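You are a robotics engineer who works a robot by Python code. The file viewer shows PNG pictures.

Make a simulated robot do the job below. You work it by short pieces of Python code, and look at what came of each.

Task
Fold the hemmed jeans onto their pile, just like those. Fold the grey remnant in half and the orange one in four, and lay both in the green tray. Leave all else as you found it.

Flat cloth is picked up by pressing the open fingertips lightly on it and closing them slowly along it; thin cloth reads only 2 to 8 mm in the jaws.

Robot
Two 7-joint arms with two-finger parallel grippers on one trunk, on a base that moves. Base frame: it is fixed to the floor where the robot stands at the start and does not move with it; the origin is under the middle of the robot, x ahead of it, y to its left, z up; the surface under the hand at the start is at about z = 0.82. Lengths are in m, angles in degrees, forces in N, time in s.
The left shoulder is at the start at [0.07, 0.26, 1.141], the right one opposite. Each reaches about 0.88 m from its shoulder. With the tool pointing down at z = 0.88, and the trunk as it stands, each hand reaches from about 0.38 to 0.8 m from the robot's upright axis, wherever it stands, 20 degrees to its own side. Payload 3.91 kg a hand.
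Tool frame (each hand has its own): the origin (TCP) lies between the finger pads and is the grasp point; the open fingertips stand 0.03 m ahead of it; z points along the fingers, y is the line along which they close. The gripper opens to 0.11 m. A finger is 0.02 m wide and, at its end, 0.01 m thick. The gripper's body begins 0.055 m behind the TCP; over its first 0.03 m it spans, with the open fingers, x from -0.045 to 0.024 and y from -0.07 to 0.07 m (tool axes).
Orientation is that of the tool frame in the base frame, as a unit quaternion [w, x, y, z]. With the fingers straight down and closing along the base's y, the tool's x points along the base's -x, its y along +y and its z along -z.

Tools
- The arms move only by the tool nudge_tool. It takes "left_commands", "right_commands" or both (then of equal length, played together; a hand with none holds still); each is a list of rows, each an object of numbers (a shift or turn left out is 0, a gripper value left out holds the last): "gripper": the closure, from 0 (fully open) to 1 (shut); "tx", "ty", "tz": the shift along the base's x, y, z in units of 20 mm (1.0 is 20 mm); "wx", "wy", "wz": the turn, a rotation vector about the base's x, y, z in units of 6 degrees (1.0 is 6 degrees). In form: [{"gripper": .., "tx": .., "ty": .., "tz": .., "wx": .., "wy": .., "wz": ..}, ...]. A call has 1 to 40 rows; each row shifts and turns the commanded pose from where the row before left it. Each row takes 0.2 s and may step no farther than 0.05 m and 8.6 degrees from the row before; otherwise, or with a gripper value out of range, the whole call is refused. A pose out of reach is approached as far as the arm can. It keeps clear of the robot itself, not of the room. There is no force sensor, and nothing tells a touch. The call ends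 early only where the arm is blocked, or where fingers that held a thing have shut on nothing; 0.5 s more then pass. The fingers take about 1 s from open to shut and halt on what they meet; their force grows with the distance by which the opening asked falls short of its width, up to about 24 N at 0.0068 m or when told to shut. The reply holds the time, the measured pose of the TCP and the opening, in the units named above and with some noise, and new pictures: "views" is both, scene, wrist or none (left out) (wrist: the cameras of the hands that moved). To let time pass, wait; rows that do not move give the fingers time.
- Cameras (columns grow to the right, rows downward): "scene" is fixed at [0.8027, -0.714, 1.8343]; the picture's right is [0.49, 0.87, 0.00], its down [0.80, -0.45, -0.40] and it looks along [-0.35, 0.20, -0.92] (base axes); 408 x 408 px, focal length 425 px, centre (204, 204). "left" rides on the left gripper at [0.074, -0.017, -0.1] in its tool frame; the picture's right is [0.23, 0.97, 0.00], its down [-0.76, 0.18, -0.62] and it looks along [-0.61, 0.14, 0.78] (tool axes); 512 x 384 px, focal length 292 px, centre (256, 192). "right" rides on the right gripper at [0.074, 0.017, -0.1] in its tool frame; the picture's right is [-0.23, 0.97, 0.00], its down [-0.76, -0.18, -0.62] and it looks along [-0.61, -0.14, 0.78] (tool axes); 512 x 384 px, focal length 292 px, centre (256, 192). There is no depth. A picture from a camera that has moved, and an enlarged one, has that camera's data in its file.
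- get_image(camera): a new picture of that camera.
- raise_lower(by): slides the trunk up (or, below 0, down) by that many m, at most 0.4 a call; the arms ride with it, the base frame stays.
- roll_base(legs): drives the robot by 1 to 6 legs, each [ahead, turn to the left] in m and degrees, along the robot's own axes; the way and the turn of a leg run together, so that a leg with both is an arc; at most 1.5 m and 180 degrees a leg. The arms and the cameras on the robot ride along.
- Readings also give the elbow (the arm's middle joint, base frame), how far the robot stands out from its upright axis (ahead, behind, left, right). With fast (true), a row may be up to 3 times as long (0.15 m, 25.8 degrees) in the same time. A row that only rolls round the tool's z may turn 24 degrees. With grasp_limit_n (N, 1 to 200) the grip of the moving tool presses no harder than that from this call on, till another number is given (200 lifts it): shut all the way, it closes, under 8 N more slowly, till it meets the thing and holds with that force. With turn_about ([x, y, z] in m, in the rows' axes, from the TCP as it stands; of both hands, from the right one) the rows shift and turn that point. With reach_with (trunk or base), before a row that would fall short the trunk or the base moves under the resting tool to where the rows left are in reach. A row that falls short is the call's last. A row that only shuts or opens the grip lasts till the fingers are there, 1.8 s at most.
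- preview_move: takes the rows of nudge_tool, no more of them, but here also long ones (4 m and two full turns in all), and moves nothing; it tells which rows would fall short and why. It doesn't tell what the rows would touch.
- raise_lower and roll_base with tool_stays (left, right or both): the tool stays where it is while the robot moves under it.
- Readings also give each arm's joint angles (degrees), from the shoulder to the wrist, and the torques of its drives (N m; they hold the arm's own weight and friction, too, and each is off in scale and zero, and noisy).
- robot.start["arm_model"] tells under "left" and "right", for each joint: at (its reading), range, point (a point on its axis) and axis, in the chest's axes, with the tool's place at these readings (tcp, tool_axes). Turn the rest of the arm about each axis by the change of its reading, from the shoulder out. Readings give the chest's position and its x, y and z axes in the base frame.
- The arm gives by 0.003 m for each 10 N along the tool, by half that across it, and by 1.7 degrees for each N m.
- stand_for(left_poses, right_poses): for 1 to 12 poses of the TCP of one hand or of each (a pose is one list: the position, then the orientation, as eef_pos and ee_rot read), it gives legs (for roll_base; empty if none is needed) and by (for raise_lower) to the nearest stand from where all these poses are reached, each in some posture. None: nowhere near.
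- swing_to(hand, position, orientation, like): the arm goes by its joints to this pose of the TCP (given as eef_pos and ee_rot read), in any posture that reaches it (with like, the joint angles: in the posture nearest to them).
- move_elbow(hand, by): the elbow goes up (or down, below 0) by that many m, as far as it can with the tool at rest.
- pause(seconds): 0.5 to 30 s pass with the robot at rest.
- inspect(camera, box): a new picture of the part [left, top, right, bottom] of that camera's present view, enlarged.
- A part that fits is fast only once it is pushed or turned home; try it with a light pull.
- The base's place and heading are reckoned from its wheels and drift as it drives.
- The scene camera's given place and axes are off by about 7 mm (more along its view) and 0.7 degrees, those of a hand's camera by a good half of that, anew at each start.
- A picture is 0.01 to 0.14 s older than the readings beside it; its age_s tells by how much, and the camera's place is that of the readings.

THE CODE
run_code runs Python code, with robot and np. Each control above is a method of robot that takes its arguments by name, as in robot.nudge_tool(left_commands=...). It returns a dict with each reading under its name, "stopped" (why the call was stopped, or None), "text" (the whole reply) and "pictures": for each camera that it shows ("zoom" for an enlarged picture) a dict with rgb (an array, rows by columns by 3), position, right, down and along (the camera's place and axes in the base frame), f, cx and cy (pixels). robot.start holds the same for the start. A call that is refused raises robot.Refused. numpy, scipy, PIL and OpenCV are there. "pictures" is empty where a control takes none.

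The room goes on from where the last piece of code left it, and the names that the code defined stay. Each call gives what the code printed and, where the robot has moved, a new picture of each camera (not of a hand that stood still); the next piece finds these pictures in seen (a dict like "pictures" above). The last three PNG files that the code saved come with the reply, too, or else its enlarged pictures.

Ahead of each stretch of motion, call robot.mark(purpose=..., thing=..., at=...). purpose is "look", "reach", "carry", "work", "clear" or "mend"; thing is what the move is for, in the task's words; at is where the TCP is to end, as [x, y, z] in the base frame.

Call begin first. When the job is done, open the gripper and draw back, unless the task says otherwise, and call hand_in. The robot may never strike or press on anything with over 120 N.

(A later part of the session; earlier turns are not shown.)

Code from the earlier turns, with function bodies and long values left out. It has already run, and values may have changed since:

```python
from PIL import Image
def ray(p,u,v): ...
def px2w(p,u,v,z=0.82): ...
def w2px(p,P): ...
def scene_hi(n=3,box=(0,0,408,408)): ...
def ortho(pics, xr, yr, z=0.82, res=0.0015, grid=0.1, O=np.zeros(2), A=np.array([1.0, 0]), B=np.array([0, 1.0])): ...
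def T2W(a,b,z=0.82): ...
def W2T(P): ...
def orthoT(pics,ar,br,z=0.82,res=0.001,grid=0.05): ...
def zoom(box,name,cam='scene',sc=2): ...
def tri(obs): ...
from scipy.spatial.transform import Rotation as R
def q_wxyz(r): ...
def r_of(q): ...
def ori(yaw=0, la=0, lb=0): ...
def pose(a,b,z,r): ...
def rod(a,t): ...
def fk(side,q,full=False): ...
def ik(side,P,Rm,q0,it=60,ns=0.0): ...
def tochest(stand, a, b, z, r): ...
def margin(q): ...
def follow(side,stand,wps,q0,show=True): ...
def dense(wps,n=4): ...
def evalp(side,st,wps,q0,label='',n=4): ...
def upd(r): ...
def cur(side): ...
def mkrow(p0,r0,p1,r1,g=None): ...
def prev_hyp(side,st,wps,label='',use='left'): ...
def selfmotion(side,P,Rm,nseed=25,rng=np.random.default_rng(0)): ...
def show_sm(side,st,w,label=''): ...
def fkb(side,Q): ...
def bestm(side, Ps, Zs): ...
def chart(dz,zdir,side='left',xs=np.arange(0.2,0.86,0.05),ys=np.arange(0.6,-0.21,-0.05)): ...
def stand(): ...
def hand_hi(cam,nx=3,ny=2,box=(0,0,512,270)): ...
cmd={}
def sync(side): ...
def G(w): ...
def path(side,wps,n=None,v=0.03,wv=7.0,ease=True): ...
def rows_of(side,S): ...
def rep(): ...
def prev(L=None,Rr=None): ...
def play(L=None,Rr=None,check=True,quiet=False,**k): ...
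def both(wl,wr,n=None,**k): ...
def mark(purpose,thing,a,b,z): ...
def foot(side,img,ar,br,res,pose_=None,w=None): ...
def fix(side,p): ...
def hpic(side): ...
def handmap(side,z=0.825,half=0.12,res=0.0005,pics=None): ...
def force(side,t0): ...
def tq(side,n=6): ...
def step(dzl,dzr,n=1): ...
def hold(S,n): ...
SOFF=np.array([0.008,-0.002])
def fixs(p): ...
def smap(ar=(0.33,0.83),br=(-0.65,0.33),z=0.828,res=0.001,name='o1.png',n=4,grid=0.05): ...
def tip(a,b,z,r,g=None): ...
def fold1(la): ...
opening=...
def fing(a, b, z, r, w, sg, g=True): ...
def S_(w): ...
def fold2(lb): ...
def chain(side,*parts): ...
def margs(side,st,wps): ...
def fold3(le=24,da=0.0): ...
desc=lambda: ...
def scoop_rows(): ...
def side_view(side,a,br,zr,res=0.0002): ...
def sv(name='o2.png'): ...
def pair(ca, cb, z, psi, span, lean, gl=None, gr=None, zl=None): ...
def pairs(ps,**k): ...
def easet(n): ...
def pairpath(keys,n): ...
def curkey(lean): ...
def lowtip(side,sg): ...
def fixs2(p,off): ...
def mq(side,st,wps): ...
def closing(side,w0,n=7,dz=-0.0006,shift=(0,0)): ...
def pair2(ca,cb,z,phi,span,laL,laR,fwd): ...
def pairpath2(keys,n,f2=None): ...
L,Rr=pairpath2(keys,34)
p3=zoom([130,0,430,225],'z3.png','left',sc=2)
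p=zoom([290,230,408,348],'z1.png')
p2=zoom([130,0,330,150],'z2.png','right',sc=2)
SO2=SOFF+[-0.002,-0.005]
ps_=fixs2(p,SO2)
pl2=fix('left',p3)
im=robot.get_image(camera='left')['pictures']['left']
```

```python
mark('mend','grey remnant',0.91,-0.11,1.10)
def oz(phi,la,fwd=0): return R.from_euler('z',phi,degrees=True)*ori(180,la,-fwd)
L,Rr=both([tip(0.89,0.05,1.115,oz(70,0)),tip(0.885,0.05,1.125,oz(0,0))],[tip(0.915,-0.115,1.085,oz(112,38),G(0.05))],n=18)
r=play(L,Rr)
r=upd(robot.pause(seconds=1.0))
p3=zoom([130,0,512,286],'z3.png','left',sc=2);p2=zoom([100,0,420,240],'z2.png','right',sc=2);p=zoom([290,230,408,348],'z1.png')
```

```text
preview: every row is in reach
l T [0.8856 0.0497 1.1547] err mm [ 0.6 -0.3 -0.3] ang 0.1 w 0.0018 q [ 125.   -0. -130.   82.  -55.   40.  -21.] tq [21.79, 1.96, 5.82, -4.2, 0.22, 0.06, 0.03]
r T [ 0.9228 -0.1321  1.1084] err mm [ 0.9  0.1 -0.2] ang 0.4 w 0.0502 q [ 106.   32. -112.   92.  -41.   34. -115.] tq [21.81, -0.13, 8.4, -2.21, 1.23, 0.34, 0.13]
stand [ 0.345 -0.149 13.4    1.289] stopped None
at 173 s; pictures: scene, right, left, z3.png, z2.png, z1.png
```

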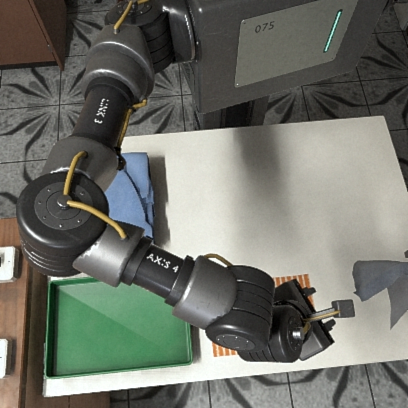

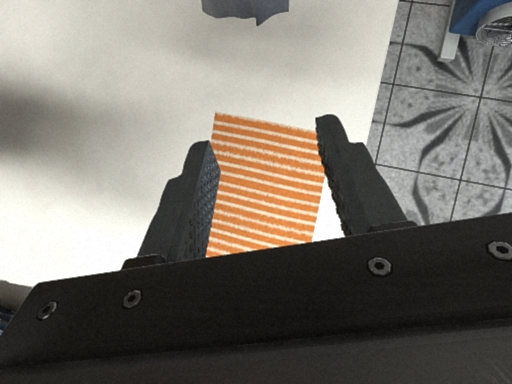

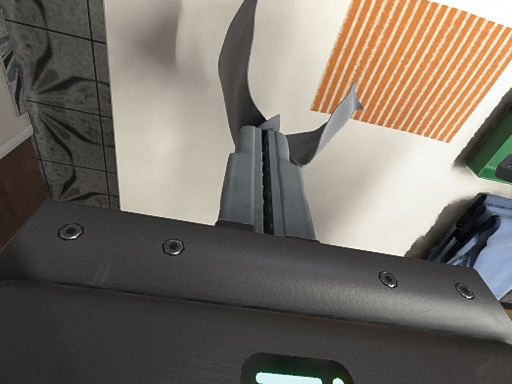

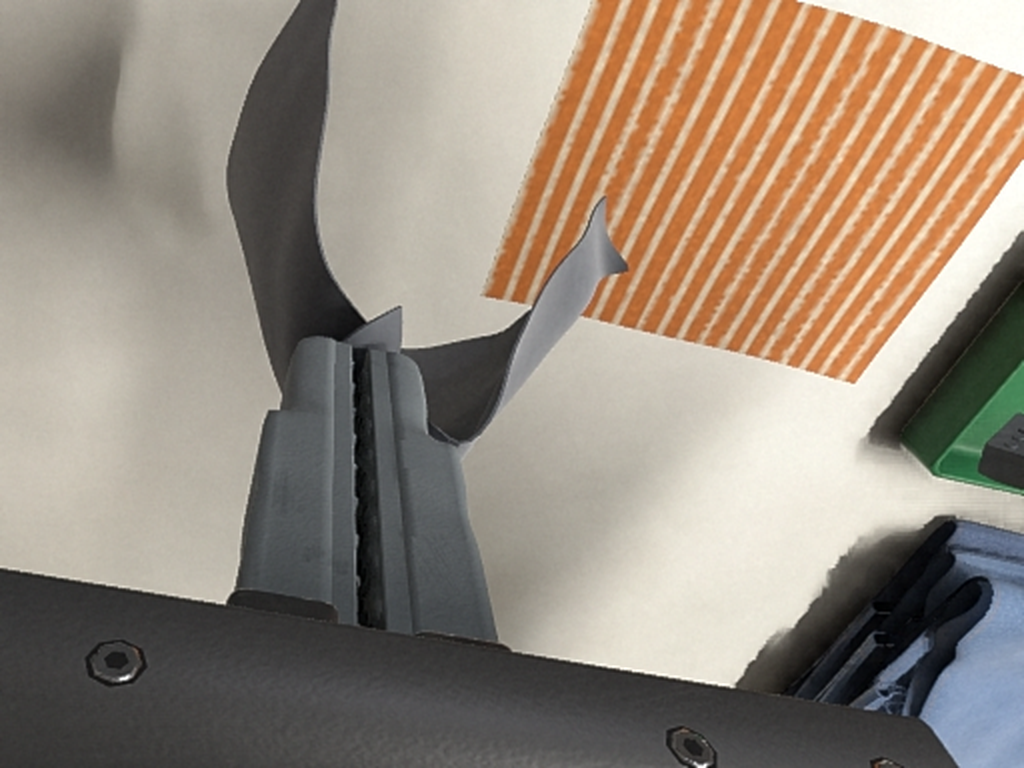

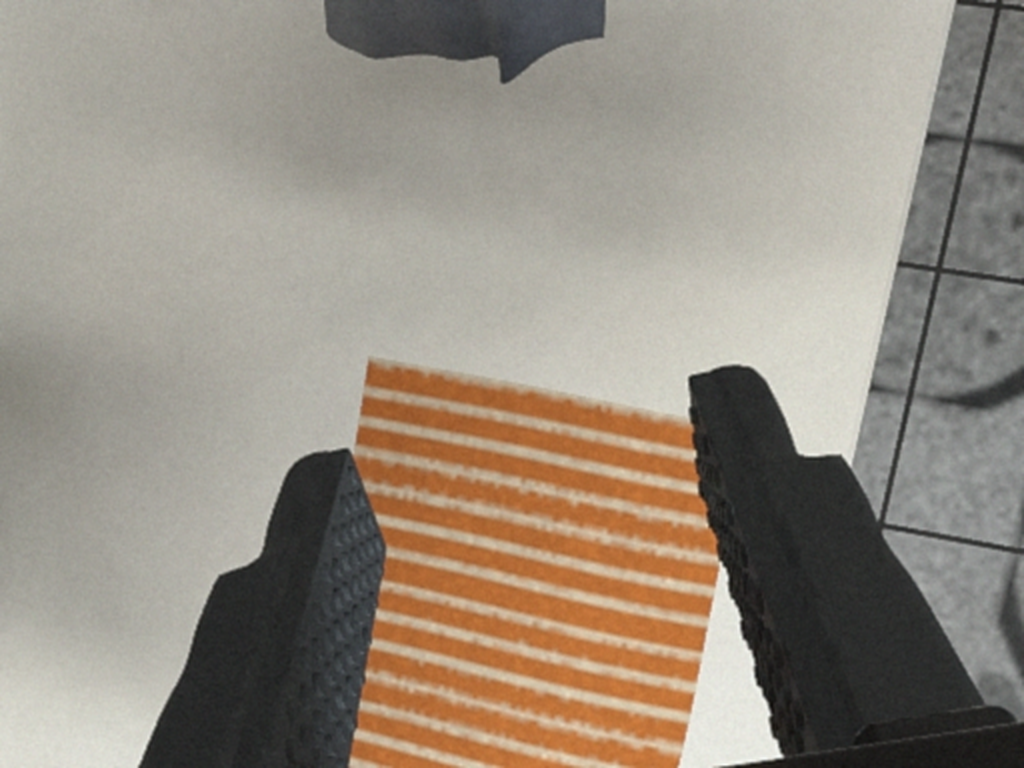

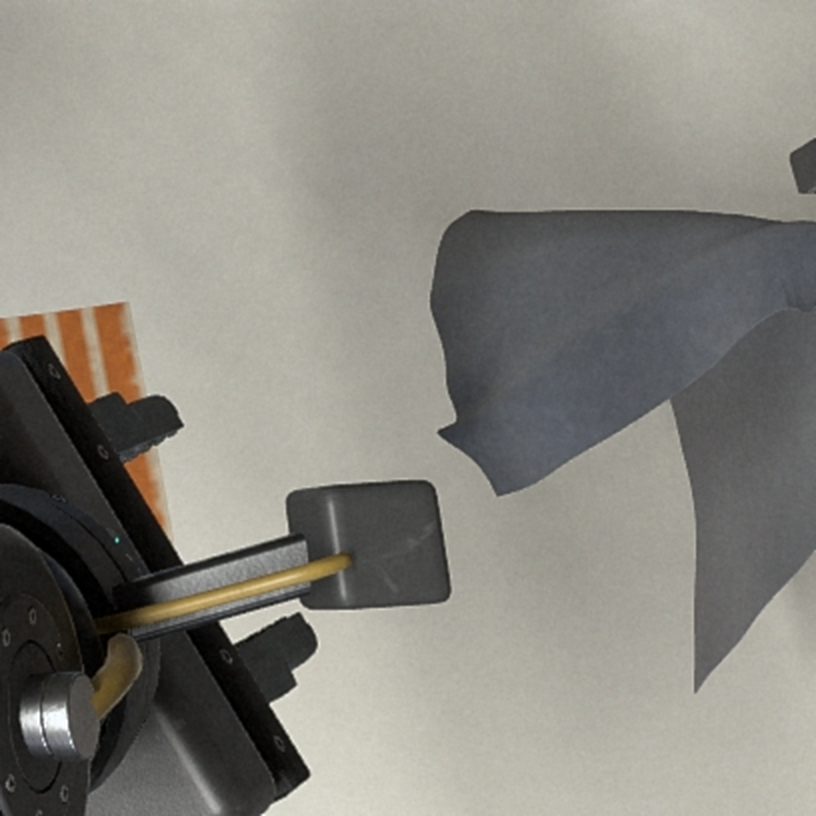

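```python
ps_=fixs2(p,SO2);pl2=fix('left',p3);pr2=fix('right',p2)
for n,(s_,l_,r_) in dict(corner=((498,495),(604,198),(603,36)),crease=((440,431),(628,268),(505,82))).items():
    X,e=tri([(ps_,s_[0]/2,s_[1]/2),(pl2,l_[0]/2,l_[1]/2),(pr2,r_[0]/2,r_[1]/2)]);print(n,W2T(X).round(3),e)
    X,e=tri([(pl2,l_[0]/2,l_[1]/2),(pr2,r_[0]/2,r_[1]/2)]);print(n,W2T(X).round(3),e)
# edges: match points along polylines by epipolar error
def polymatch(pa,ua,pb,poly):
    best=None
    for (x0,y0),(x1,y1) in zip(poly[:-1],poly[1:]):
        for t in np.linspace(0,1,20):
            X,e=tri([(pa,ua[0]/2,ua[1]/2),(pb,(x0+t*(x1-x0))/2,(y0+t*(y1-y0))/2)]);er=np.abs(e).sum()
            if best is None or er<best[0]: best=(round(er,1),W2T(X).round(3))
    return best
for u in[(560,470),(620,435),(680,395),(730,355),(780,313)]: print('edge A',u,polymatch(ps_,u,pl2,[(604,198),(590,222),(545,280),(520,340),(500,400),(475,440),(440,440)]))
for u in[(458,415),(445,370),(432,300),(440,235)]: print('edge B',u,polymatch(ps_,u,pr2,[(505,82),(497,58),(440,55),(380,58),(330,38),(325,0)]))
```

```text
corner [ 0.908 -0.018  1.031] [array([1.6, 0.7]), array([-1.7,  4.6]), array([4.3, 3.2])]
corner [ 0.908 -0.017  1.032] [array([-1.8,  4.2]), array([5.2, 1.6])]
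crease [ 0.891 -0.031  1.035] [array([0.7, 2. ]), array([-2.9,  6.8]), array([6.4, 2.9])]
crease [ 0.891 -0.031  1.035] [array([-2.4,  5.9]), array([7.8, 2.5])]
edge A (560, 470) (np.float64(0.5), array([ 0.906, -0.008,  1.051]))
edge A (620, 435) (np.float64(0.6), array([0.901, 0.002, 1.07 ]))
edge A (680, 395) (np.float64(0.2), array([0.896, 0.011, 1.091]))
edge A (730, 355) (np.float64(0.5), array([0.891, 0.017, 1.11 ]))
edge A (780, 313) (np.float64(0.2), array([0.885, 0.024, 1.127]))
edge B (458, 415) (np.float64(0.5), array([ 0.879, -0.012,  0.998]))
edge B (445, 370) (np.float64(0.5), array([ 0.873, -0.026,  1.033]))
edge B (432, 300) (np.float64(0.1), array([ 0.849, -0.018,  1.014]))
edge B (440, 235) (np.float64(3.4), array([0.822, 0.004, 0.977]))
at 173 s; pictures: none, as the robot has not moved
```

```python
mark('mend','grey remnant',0.615,0.097,0.865)
wl=[tip(0.90,0.0,1.10,oz(0,14)),tip(0.86,0.012,1.062,oz(0,18)),tip(0.78,0.038,0.99,oz(0,18)),tip(0.69,0.07,0.90,oz(0,16)),tip(0.615,0.097,0.838,oz(0,14))]
wr=[tip(0.90,-0.19,1.08,oz(85,22)),tip(0.86,-0.21,1.04,oz(10,4)),tip(0.84,-0.17,0.99,oz(-70,0))]
L,Rr=both(wl,wr,n=29)
if prev(L,Rr):
    r=play(L[:17],Rr[:17],check=False)
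    p=zoom([270,190,408,328],'z1.png')
```

```text
preview: every row is in reach
l T [0.7388 0.0492 0.9863] err mm [ 0.1 -0.1  0. ] ang 0.3 w 0.0018 q [ 109.    6. -128.  128.  -53.  -22.   11.] tq [18.12, -0.29, 6.99, 0.73, -0.16, -0.17, 0.04]
r T [ 0.857  -0.2099  1.0675] err mm [0.6 0.2 0.3] ang 0.2 w 0.0502 q [ 111.   25. -113.  115.  -70.    8.    7.] tq [19.39, 0.46, 6.99, -1.85, 0.13, -0.02, 0.08]
stand [ 0.345 -0.149 13.4    1.29 ] stopped None
at 177 s; pictures: scene, right, left, z1.png
```

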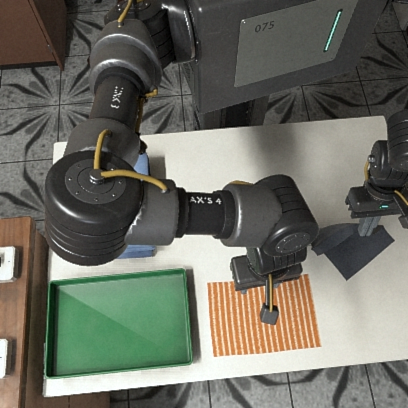

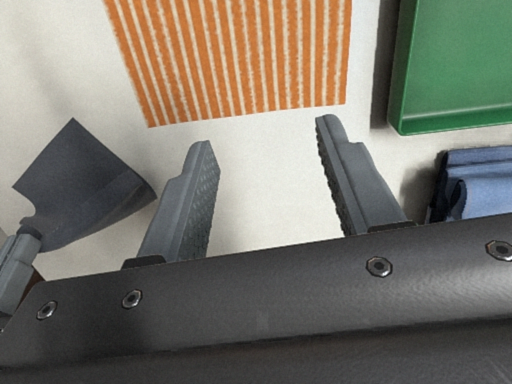

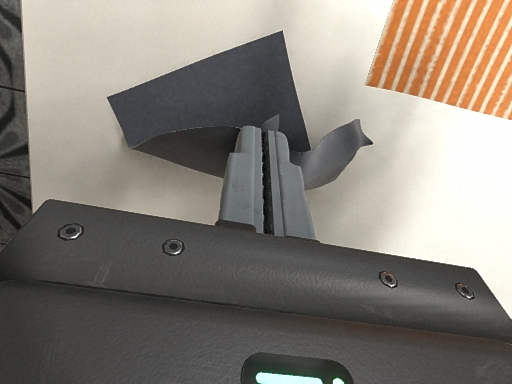

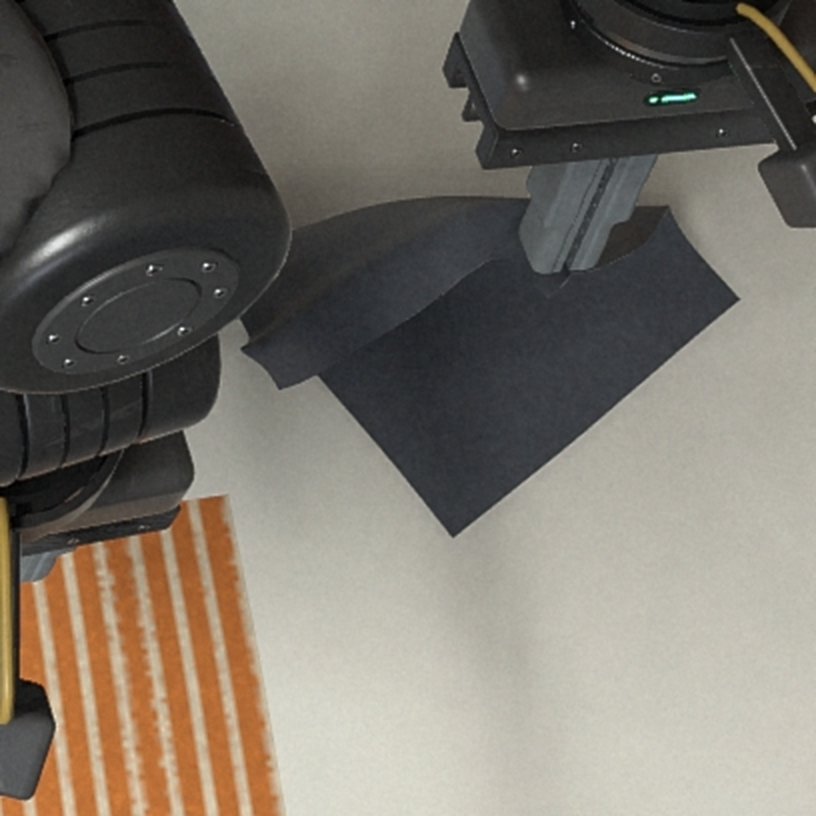

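```python
hl=hpic('left')
D=W2T(px2w(hl,283,31,0.822));F1=W2T(px2w(hl,107,97,0.822));print(D,F1,np.linalg.norm(D-F1))
ps_=fixs2(p,SO2);print(W2T(px2w(ps_,455/2,537/2,0.822)),W2T(px2w(ps_,740/2,298/2,0.822)))
e_=(F1-D)[:2];e_/=np.linalg.norm(e_);n_=np.array([e_[1],-e_[0]]);psi=np.degrees(np.arctan2(n_[1],n_[0]));print('psi',psi)
Ht=F1[:2]-n_*0.212-e_*0.02;print(Ht, 'R',D[:2]-n_*0.247)
L=path('left',[tip(0.68,0.042,0.895,oz(5,14)),tip(Ht[0],Ht[1],0.836,oz(15,10))],n=10)
print(prev(L,Rr[17:27]))
```

```text
[0.8224158  0.03483572 0.822     ] [0.7357181  0.17596733 0.822     ] 0.16563400560877767
[0.82306294 0.03764919 0.822     ] [0.73337502 0.18108819 0.822     ]
psi 31.562567600414358
[0.56554805 0.04795893] R [ 0.61195474 -0.09445133]
preview: every row is in reach
True
at 177 s; pictures: scene
```

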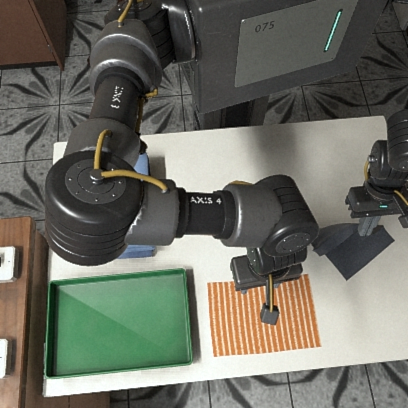

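```python
ph=90+psi
L=path('left',[tip(0.67,0.045,0.895,oz(50,8,4)),tip(Ht[0]+0.004,Ht[1]+0.002,0.836,oz(ph-10,0,12))],n=17)
Rr=path('right',[tip(0.84,-0.17,0.99,oz(ph-180,0),G(0.038))],n=17)
r=play(L,Rr)
p=zoom([270,150,408,288],'z1.png')
```

```text
preview: every row is in reach
l T [0.5637 0.0477 0.8659] err mm [-0.   0.   0.6] ang 0.2 w 0.0018 q [  83.  -14. -141.  140.  -74.  -45.  164.] tq [14.63, -2.0, 4.67, 4.54, -0.24, 0.19, 0.04]
r T [ 0.8402 -0.1707  1.021 ] err mm [ 0.2 -0.7  1. ] ang 0.3 w 0.0382 q [ 103.   19. -111.  110.  -71.    6.   72.] tq [19.88, 1.01, 7.02, -1.52, 0.08, -0.01, 0.07]
stand [ 0.345 -0.149 13.4    1.29 ] stopped None
at 181 s; pictures: scene, right, left, z1.png
```

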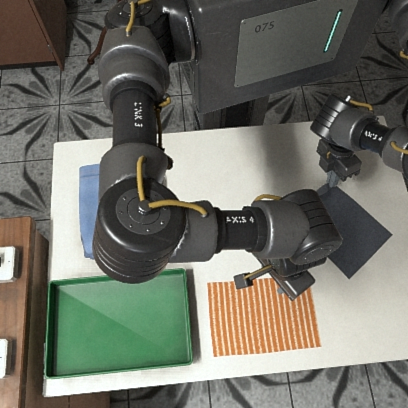

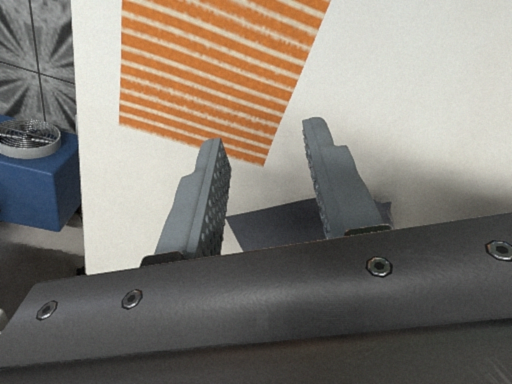

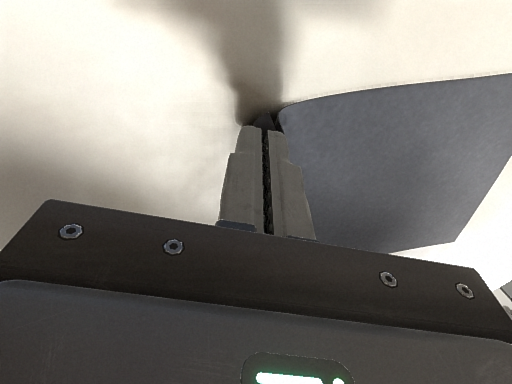

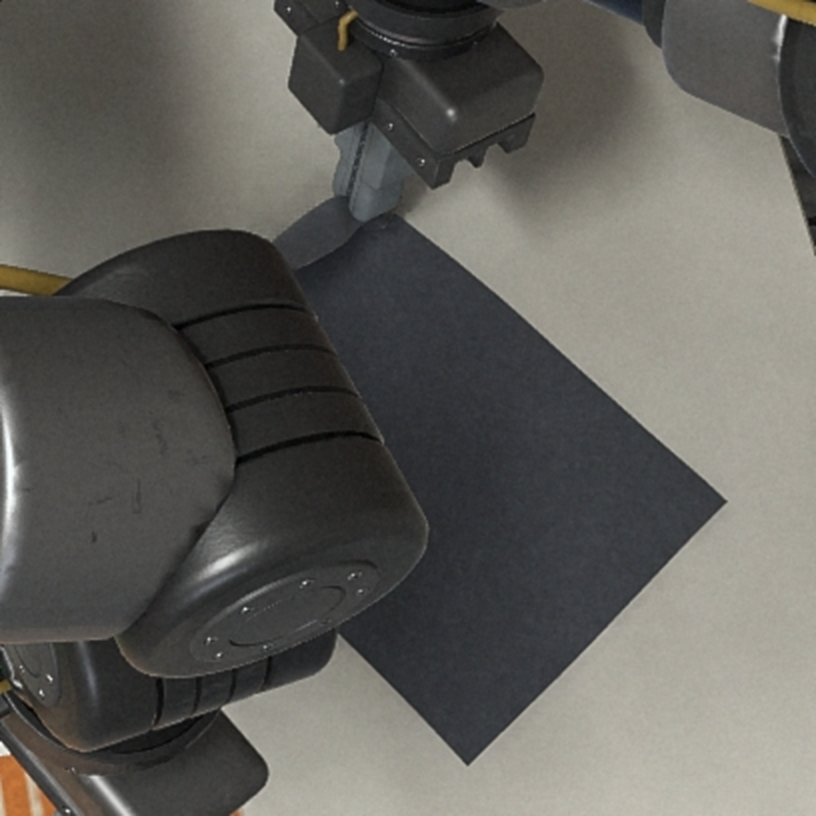

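```python
ps_=fixs2(p,SO2);D=W2T(px2w(ps_,468/2,765/2,0.822));F1=W2T(px2w(ps_,727/2,502/2,0.822))
e_=(F1-D)[:2];print(D,F1,np.linalg.norm(e_));e_/=np.linalg.norm(e_);n_=np.array([e_[1],-e_[0]]);psi=np.degrees(np.arctan2(n_[1],n_[0]));ph=90+psi;print(psi)
wp=0.034
gl_=F1[:2]-e_*0.018-n_*(0.004+wp/2);gr_=D[:2]+e_*0.018-n_*(0.004+wp/2)
oL_=oz(ph,0);oR_=oz(ph-180,0)
t0=np.array([Ht[0]+0.004,Ht[1]+0.002])
L=chain('left',lambda:opening('left',0.03,0.003,3),lambda:path('left',[tip(*(t0-n_*0.028),0.84,oz(ph-12,0,0),G(0.03)),tip(*(t0-n_*0.015),0.885,oz(ph-12,0,0),G(wp)),tip(*(gl_-n_*0.05),0.89,oL_,G(wp)),tip(*gl_,0.86,oL_,G(wp))],n=19))
Rr=path('right',[tip(*(gr_+[0.01,-0.04]),0.90,oR_,G(wp)),tip(*gr_,0.86,oR_,G(wp))],n=22)
mark('reach','grey remnant',*gr_,0.853)
r=play(L,Rr)
if r:
    Image.fromarray(np.hstack([handmap('right',0.822,half=0.08,res=0.0003)[:530],handmap('left',0.822,half=0.08,res=0.0003)[:530]])).save('o2.png')
```

```text
[0.8200586  0.04373371 0.822     ] [0.7185523 0.1795365 0.822    ] 0.16954623564872032
36.776409345721405
preview: every row is in reach
l T [0.7125 0.1527 0.8899] err mm [-0.   0.2 -0.1] ang 0.4 w 0.0328 q [  92.   26. -125.  114.  -58.  -12.  108.] tq [19.63, -1.74, 7.26, 1.86, 0.05, 0.09, 0.09]
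r T [0.7927 0.0452 0.89  ] err mm [ 0.3 -0.4  0. ] ang 0.3 w 0.0351 q [  87.  -17. -118.   68.  -64.    7.   64.] tq [20.69, 0.48, 6.41, -0.96, 0.06, -0.07, 0.16]
stand [ 0.345 -0.149 13.4    1.291] stopped None
at 186 s; pictures: scene, right, left, o2.png
```

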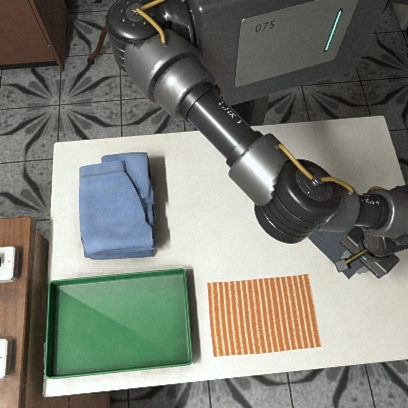

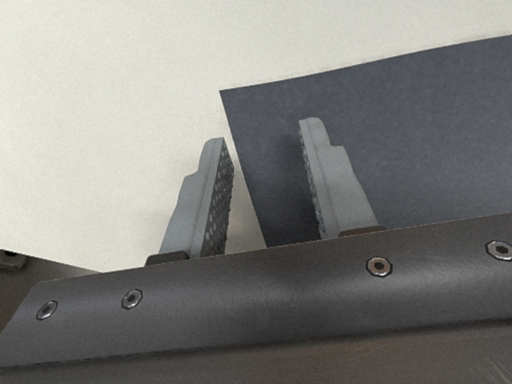

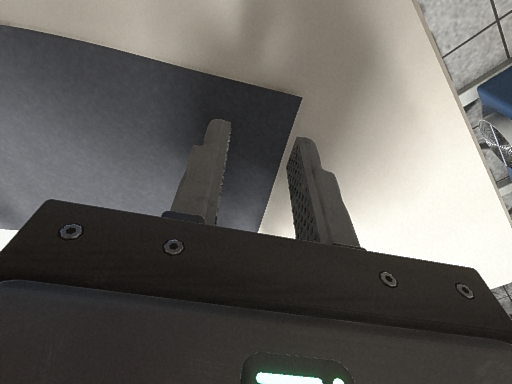

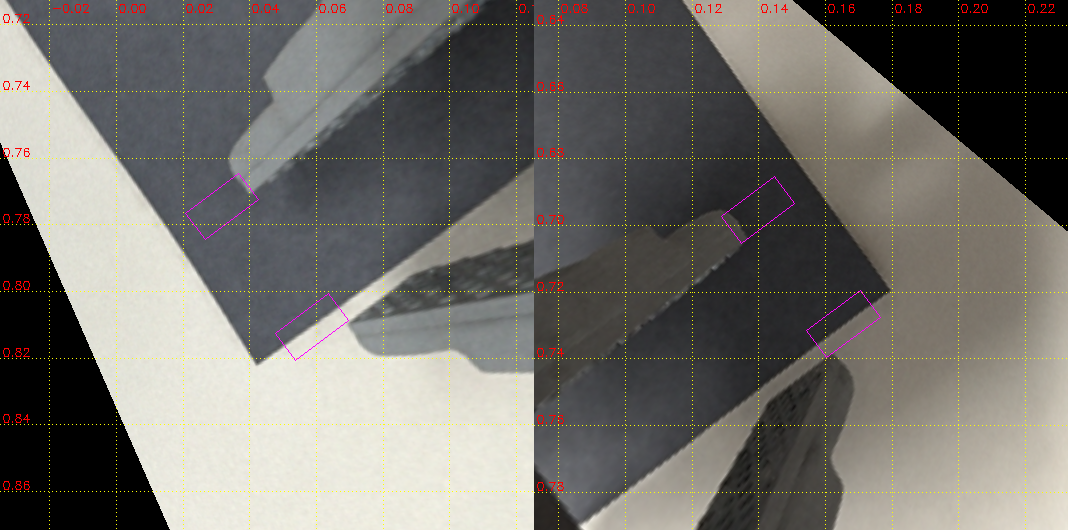

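```python
L,Rr=both([tip(*(gl_-n_*0.0005),0.8195,oL_)],[tip(*(gr_-n_*0.001),0.8195,oR_)],n=5)
r=play(L,Rr)
mark('work','grey remnant',*gr_,0.85)
r=play(closing('left',wp,8,0),closing('right',wp,8,0),check=False)
p3=zoom([150,60,370,225],'z3.png','left',sc=2);p2=zoom([150,60,370,225],'z2.png','right',sc=2)
```

```text
preview: every row is in reach
l T [0.7123 0.1523 0.8519] err mm [0.2 0.1 2.4] ang 0.3 w 0.0328 q [  87.   25. -126.  110.  -55.  -14.  104.] tq [17.6, -1.09, 6.06, 1.74, 0.16, 0.17, 0.05]
r T [0.7917 0.045  0.8518] err mm [0.1 0.  2.3] ang 0.2 w 0.0338 q [  82.  -18. -121.   63.  -61.    6.   61.] tq [17.71, -1.19, 4.74, -1.11, 0.06, 0.1, 0.09]
stand [ 0.345 -0.149 13.4    1.291] stopped None
l T [0.712  0.1522 0.8519] err mm [-0.1 -0.1  2.4] ang 0.4 w 0.0023 q [  87.   26. -126.  110.  -55.  -15.  104.] tq [17.35, -0.65, 5.75, 1.6, -0.13, 0.08, 0.06]
r T [0.7913 0.045  0.8518] err mm [-0.4  0.   2.3] ang 0.3 w 0.0023 q [  82.  -18. -120.   63.  -62.    5.   62.] tq [18.27, -0.19, 4.55, -1.03, -0.01, -0.25, 0.13]
stand [ 0.345 -0.149 13.4    1.291] stopped None
at 192 s; pictures: scene, right, left, z3.png, z2.png
```

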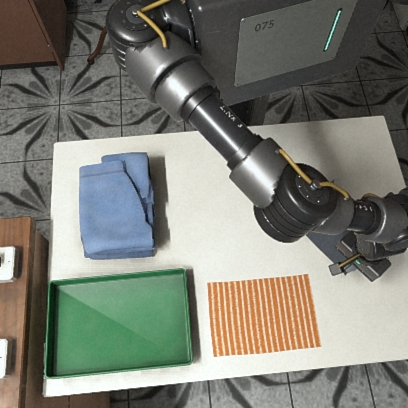

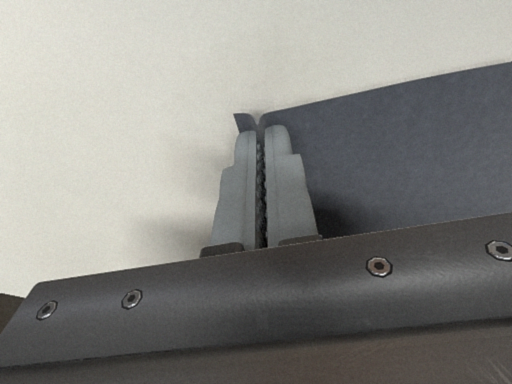

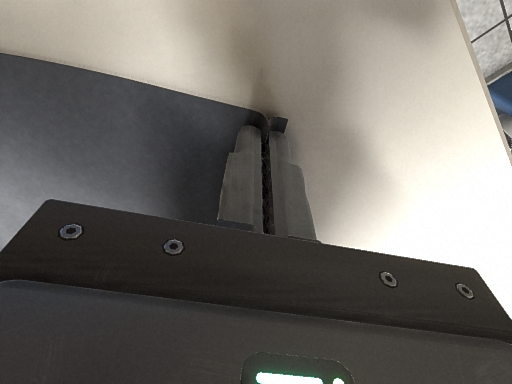

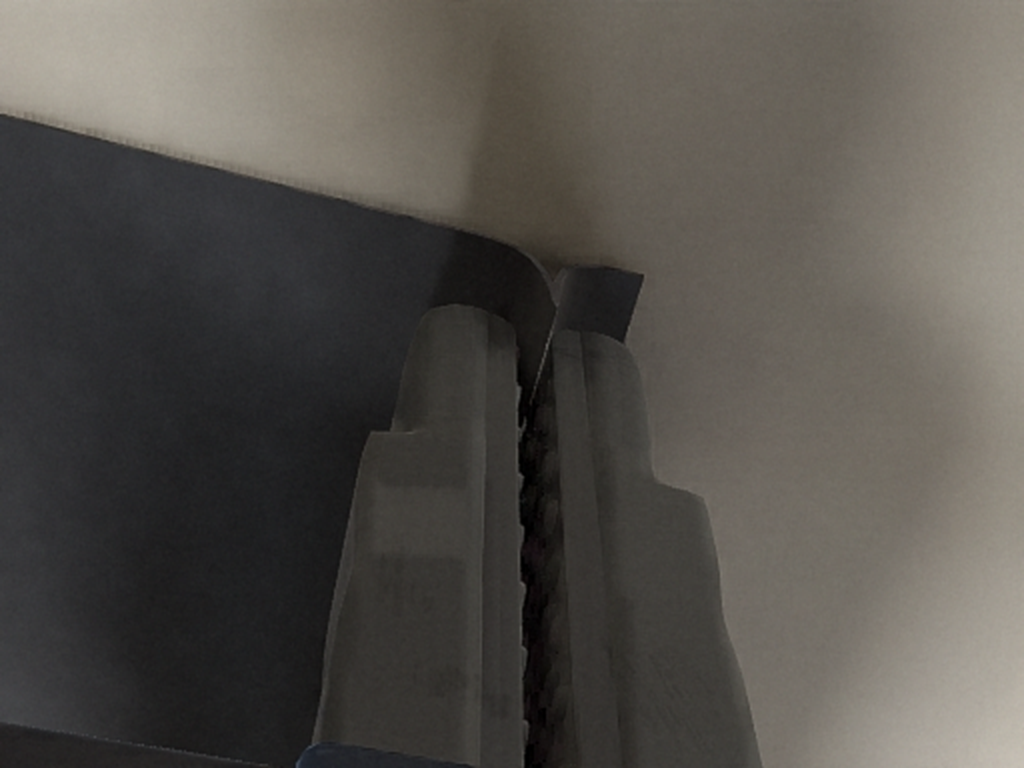

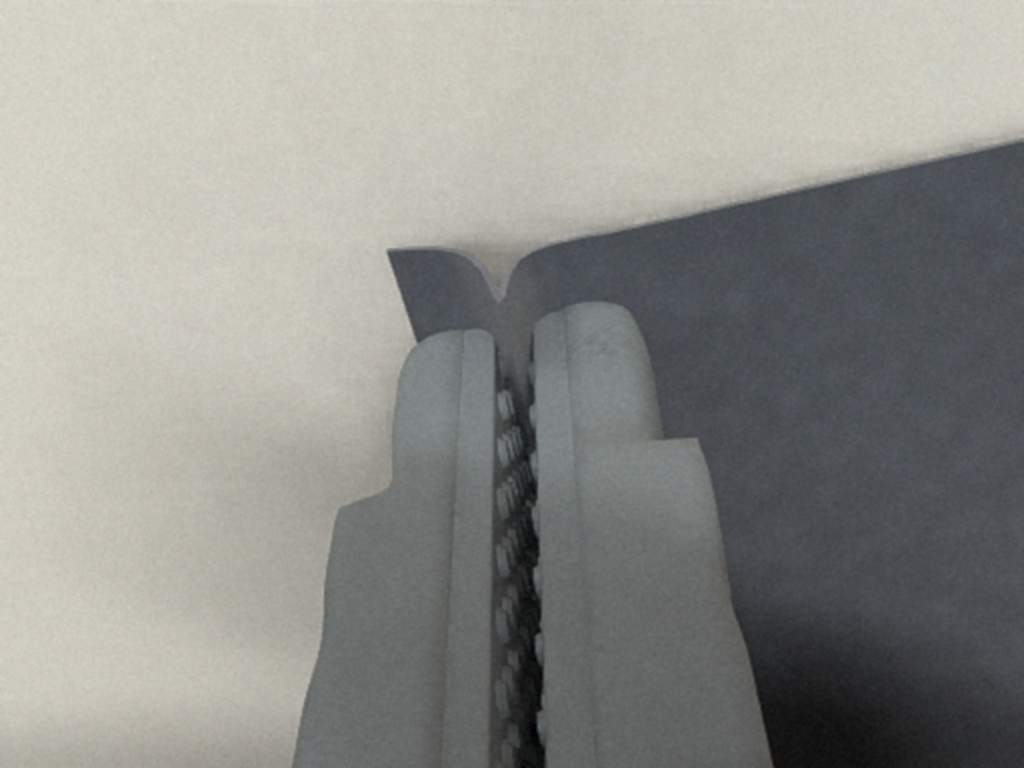

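```python
def pair3(ca,cb,z,phi,span,fwd):
    Rz=R.from_euler('z',phi,degrees=True);u=Rz.apply([1,0,0])
    return (tip(ca+u[0]*span/2,cb+u[1]*span/2,z,Rz*ori(180,0,-fwd)),tip(ca-u[0]*span/2,cb-u[1]*span/2,z,Rz*ori(0,0,-fwd)))
def key3(fwd):
    tl=W2T(cmd['left'][0]+cmd['left'][1].apply([0,0,.03]));tr=W2T(cmd['right'][0]+cmd['right'][1].apply([0,0,.03]))
    c=(tl+tr)/2;d=tl-tr;return (c[0],c[1],c[2],np.degrees(np.arctan2(d[1],d[0])),np.linalg.norm(d[:2]),fwd)
k0=key3(0);print(np.round(k0,4));sp_=k0[4]-0.004
st2=(0.345,-0.149,-28,1.29)
ks=[(0.835,-0.44,1.09,90,sp_,0),(0.835,-0.44,1.04,90,sp_,0),(0.955,-0.44,0.92,90,sp_,8),(0.865,-0.44,0.835,90,sp_,25),(0.82,-0.44,0.84,90,sp_,0)]
print(mq('left',st2,[pair3(*k)[0] for k in ks]),mq('right',st2,[pair3(*k)[1] for k in ks]))
L,Rr=pairpath2([k0,(k0[0],k0[1]-0.002,0.87,k0[3],sp_,0),(0.765,0.08,1.0,k0[3],sp_,2),(0.82,0.03,1.08,129,sp_,3),(0.90,-0.04,1.095,131.4,sp_,3)],22,pair3)
mark('carry','grey remnant',0.835,-0.505,1.125)
r=play(L,Rr)
if r and not r['stopped']:
    r=upd(robot.roll_base(legs=[[0,-41]]));sync('left');sync('right');rep()
```

```text
[  0.7519   0.0986   0.8195 126.5619   0.1335   0.    ]
['22/115', '22/115', '18/90', '13/115', '19/107'] ['18/47', '18/48', '-99/24', '36/32', '23/36']
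preview: every row is in reach
l T [0.8556 0.0069 1.1244] err mm [-0.4 -0.7 -0.6] ang 0.3 w 0.0023 q [ 115.    1. -112.   88.  -71.   23.  114.] tq [21.14, 2.5, 7.87, -2.61, 0.12, 0.04, 0.14]
r T [ 0.9422 -0.0906  1.1251] err mm [ 0.5 -1.   0.1] ang 0.5 w 0.0023 q [ 113.    5. -115.   77.  -70.   26.   44.] tq [23.31, 1.96, 6.19, -3.43, 0.09, -0.1, 0.17]
stand [ 0.345 -0.149 13.4    1.291] stopped None
l T [ 0.8307 -0.3688  1.1246] err mm [0. 0. 0.] ang 0.0 w 0.0023 q [ 115.    1. -112.   88.  -71.   23.  114.] tq [21.22, 1.18, 7.87, -2.88, -0.06, 0.19, 0.02]
r T [ 0.8315 -0.4993  1.1245] err mm [0. 0. 0.] ang 0.0 w 0.0023 q [ 113.    5. -115.   77.  -70.   26.   44.] tq [23.08, 2.93, 6.26, -3.17, 0.2, -0.06, 0.12]
stand [  0.341  -0.15  -28.      1.291] stopped None
at 200 s; pictures: scene, right, left
```

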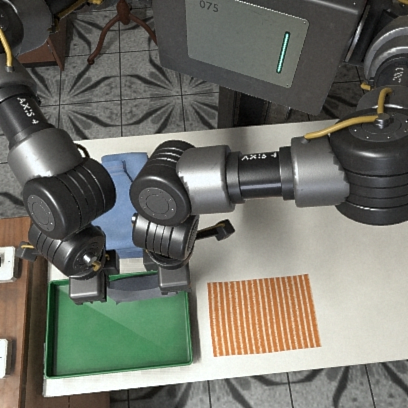

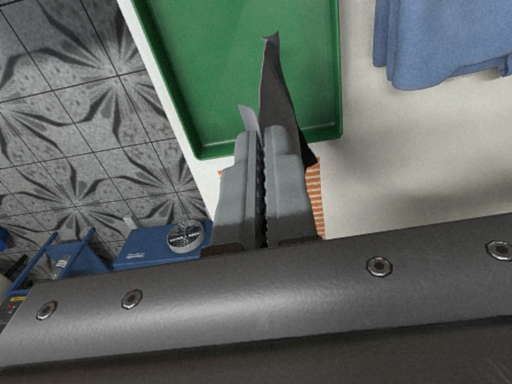

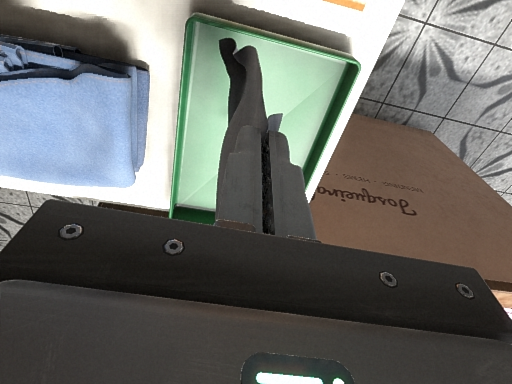

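```python
hl=hpic('left');hr=hpic('right')
Image.fromarray(np.hstack([orthoT([hl],(0.70,1.05),(-0.70,-0.25),z=0.861,res=0.0008,grid=0.05),orthoT([hr],(0.70,1.05),(-0.70,-0.25),z=0.861,res=0.0008,grid=0.05)])).save('o1.png')
p3=zoom([170,10,370,160],'z3.png','left',sc=2);p2=zoom([180,20,380,170],'z2.png','right',sc=2)
st=stand()
for fw in(15,22,28):
    ks=[(0.95,-0.44,0.93,90,sp_,fw),(0.94,-0.44,0.95,90,sp_,fw)];print(fw,mq('left',st,[pair3(*k)[0] for k in ks]),mq('right',st,[pair3(*k)[1] for k in ks]))
```

```text
15 ['18/97', '18/105'] ['16/22', '20/27']
22 ['18/107', '18/110'] ['25/24', '26/33']
28 ['17/111', '16/114'] ['30/26', '30/35']
at 200 s; pictures: o1.png, z3.png, z2.png
```

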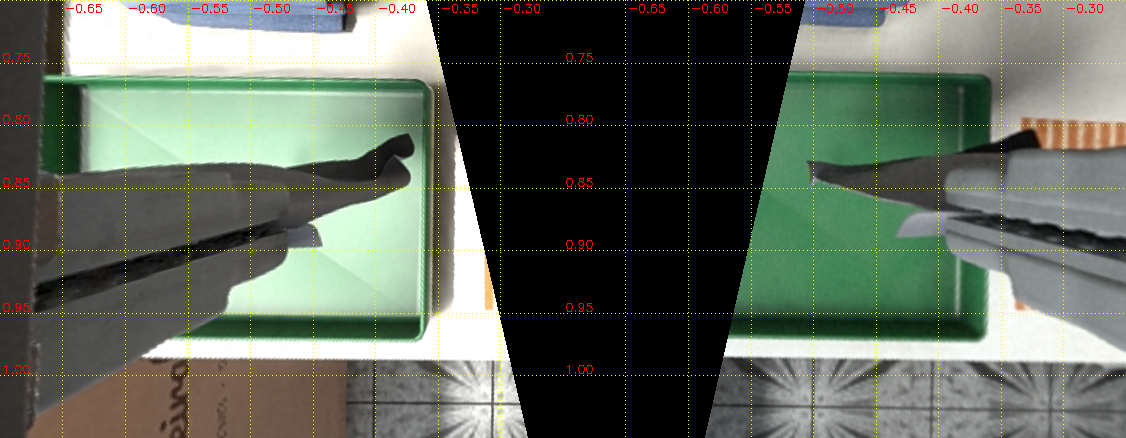

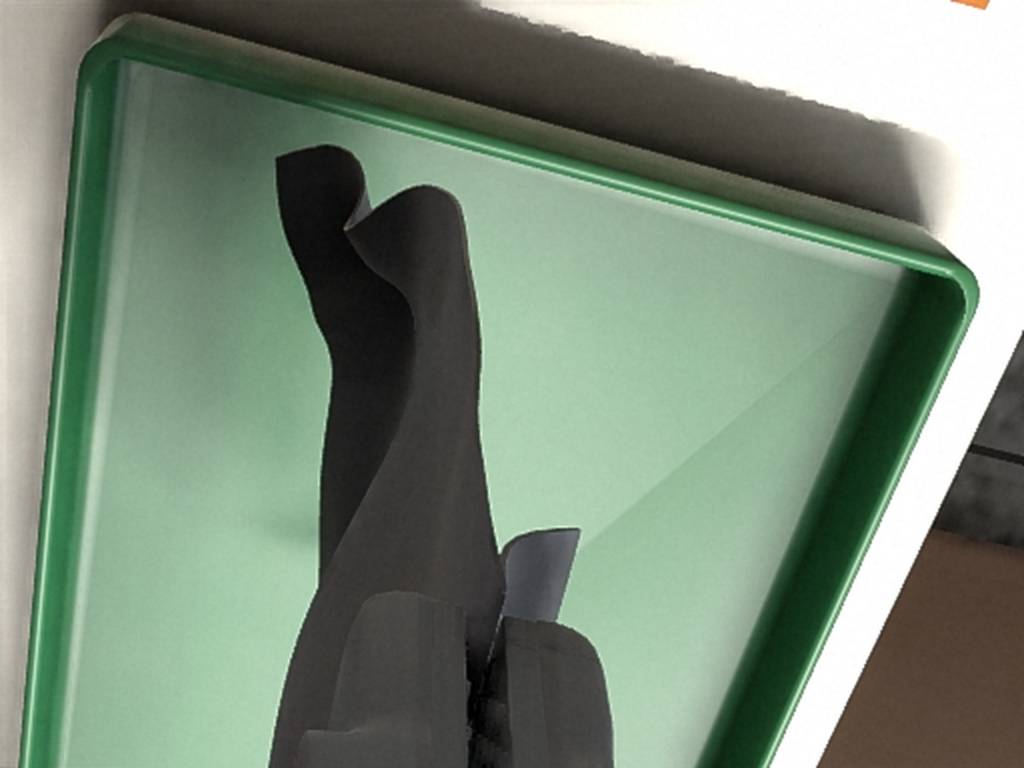

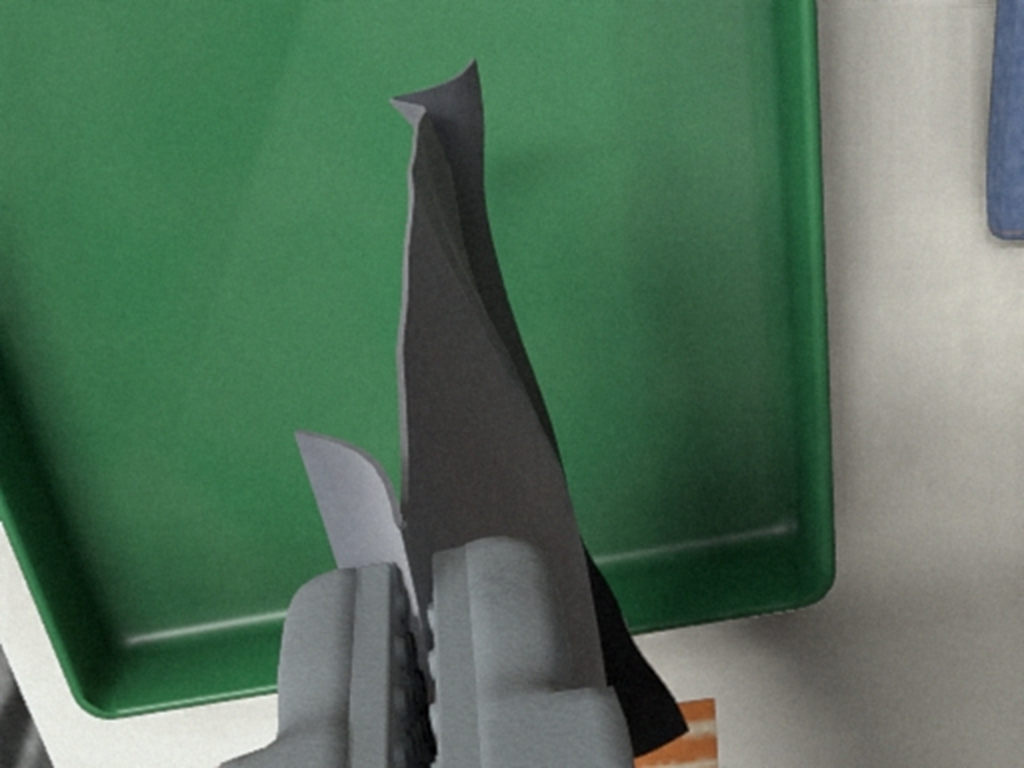

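```python
k0=key3(3);print(np.round(k0,4));bc=-0.463
mark('work','grey remnant',0.925,bc-0.065,0.955)
L,Rr=pairpath2([k0,(0.822,bc+0.002,1.06,90,sp_,4),(0.832,bc,1.022,90,sp_,6),(0.885,bc,0.975,90,sp_,12),(0.935,bc,0.928,90,sp_,18)],15,pair3)
r=play(L,Rr)
hl=hpic('left');hr=hpic('right')
Image.fromarray(np.hstack([orthoT([hl],(0.74,1.0),(-0.62,-0.32),z=0.825,res=0.0006,grid=0.02),orthoT([hr],(0.74,1.0),(-0.62,-0.32),z=0.825,res=0.0006,grid=0.02)])).save('o1.png')
```

```text
[ 0.8326 -0.434   1.0946 90.3386  0.1303  3.    ]
preview: every row is in reach
l T [ 0.9261 -0.3976  0.957 ] err mm [0.4 0.6 0.5] ang 0.3 w 0.0023 q [  97.   -7. -126.   66.  -62.    3.  104.] tq [23.17, -0.64, 5.95, -2.59, 0.03, -0.21, 0.0]
r T [ 0.9261 -0.5269  0.9572] err mm [0.3 0.9 0.7] ang 0.2 w 0.0023 q [  93.    1. -123.   58.  -48.   10.   36.] tq [24.91, 0.91, 5.11, -3.28, 0.61, -0.18, 0.18]
stand [  0.341  -0.15  -28.      1.291] stopped None
at 204 s; pictures: scene, right, left, o1.png
```

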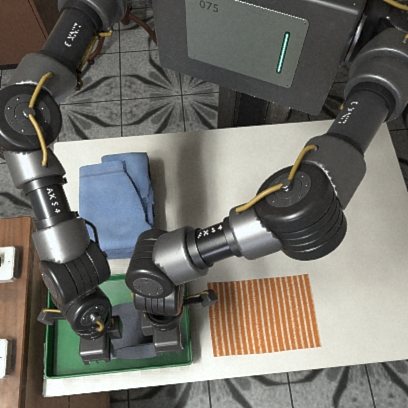

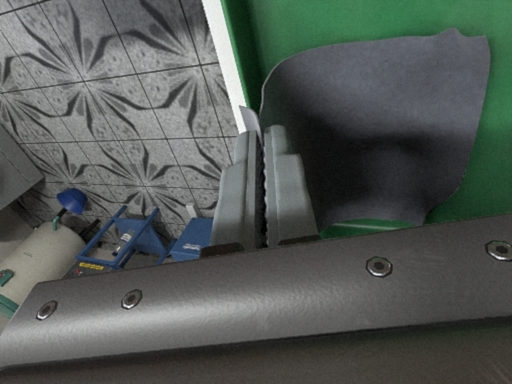

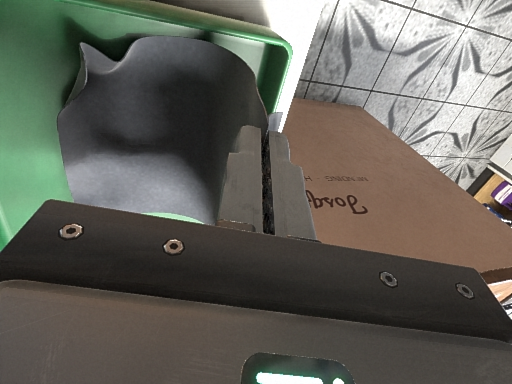

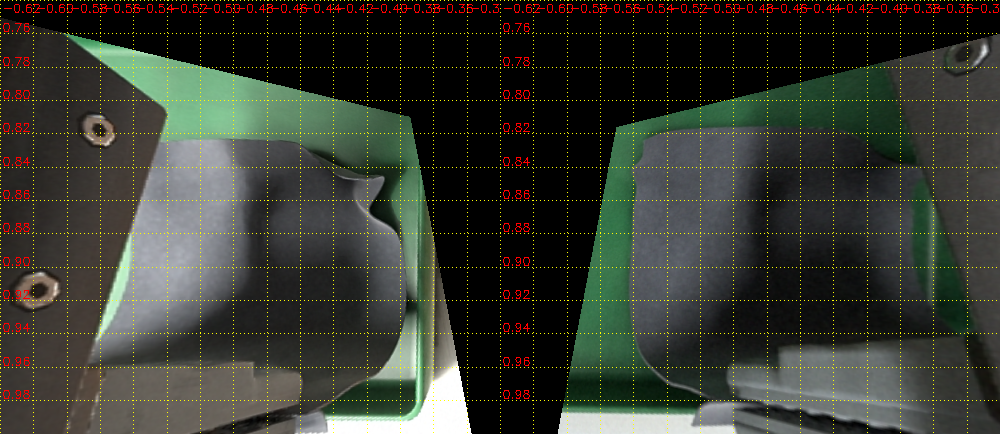

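```python
k0=key3(18);bc=-0.478
mark('work','grey remnant',0.843,bc-0.065,0.865)
L,Rr=pairpath2([k0,(0.905,-0.471,0.91,90,sp_,22),(0.875,bc,0.878,90,sp_,26),(0.857,bc,0.838,90,sp_+0.001,27)],12,pair3)
r=play(L,Rr)
hl=hpic('left');hr=hpic('right')
Image.fromarray(np.hstack([orthoT([hl],(0.74,1.0),(-0.62,-0.32),z=0.827,res=0.0006,grid=0.02),orthoT([hr],(0.74,1.0),(-0.62,-0.32),z=0.827,res=0.0006,grid=0.02)])).save('o1.png')
p=zoom([85,265,205,385],'z1.png')
```

```text
preview: every row is in reach
l T [ 0.8434 -0.4121  0.8648] err mm [0.  0.6 0.1] ang 0.3 w 0.0023 q [  83.  -15. -124.   66.  -69.  -19.  114.] tq [20.49, -2.6, 6.06, -0.75, -0.24, -0.18, -0.01]
r T [ 0.8435 -0.5427  0.8651] err mm [0.1 0.6 0.4] ang 0.3 w 0.0023 q [  85.   17. -124.   82.  -33.  -17.   36.] tq [22.96, 1.02, 6.65, -0.79, 0.75, -0.27, 0.14]
stand [  0.341  -0.15  -28.      1.289] stopped None
at 206 s; pictures: scene, right, left, o1.png, z1.png
```

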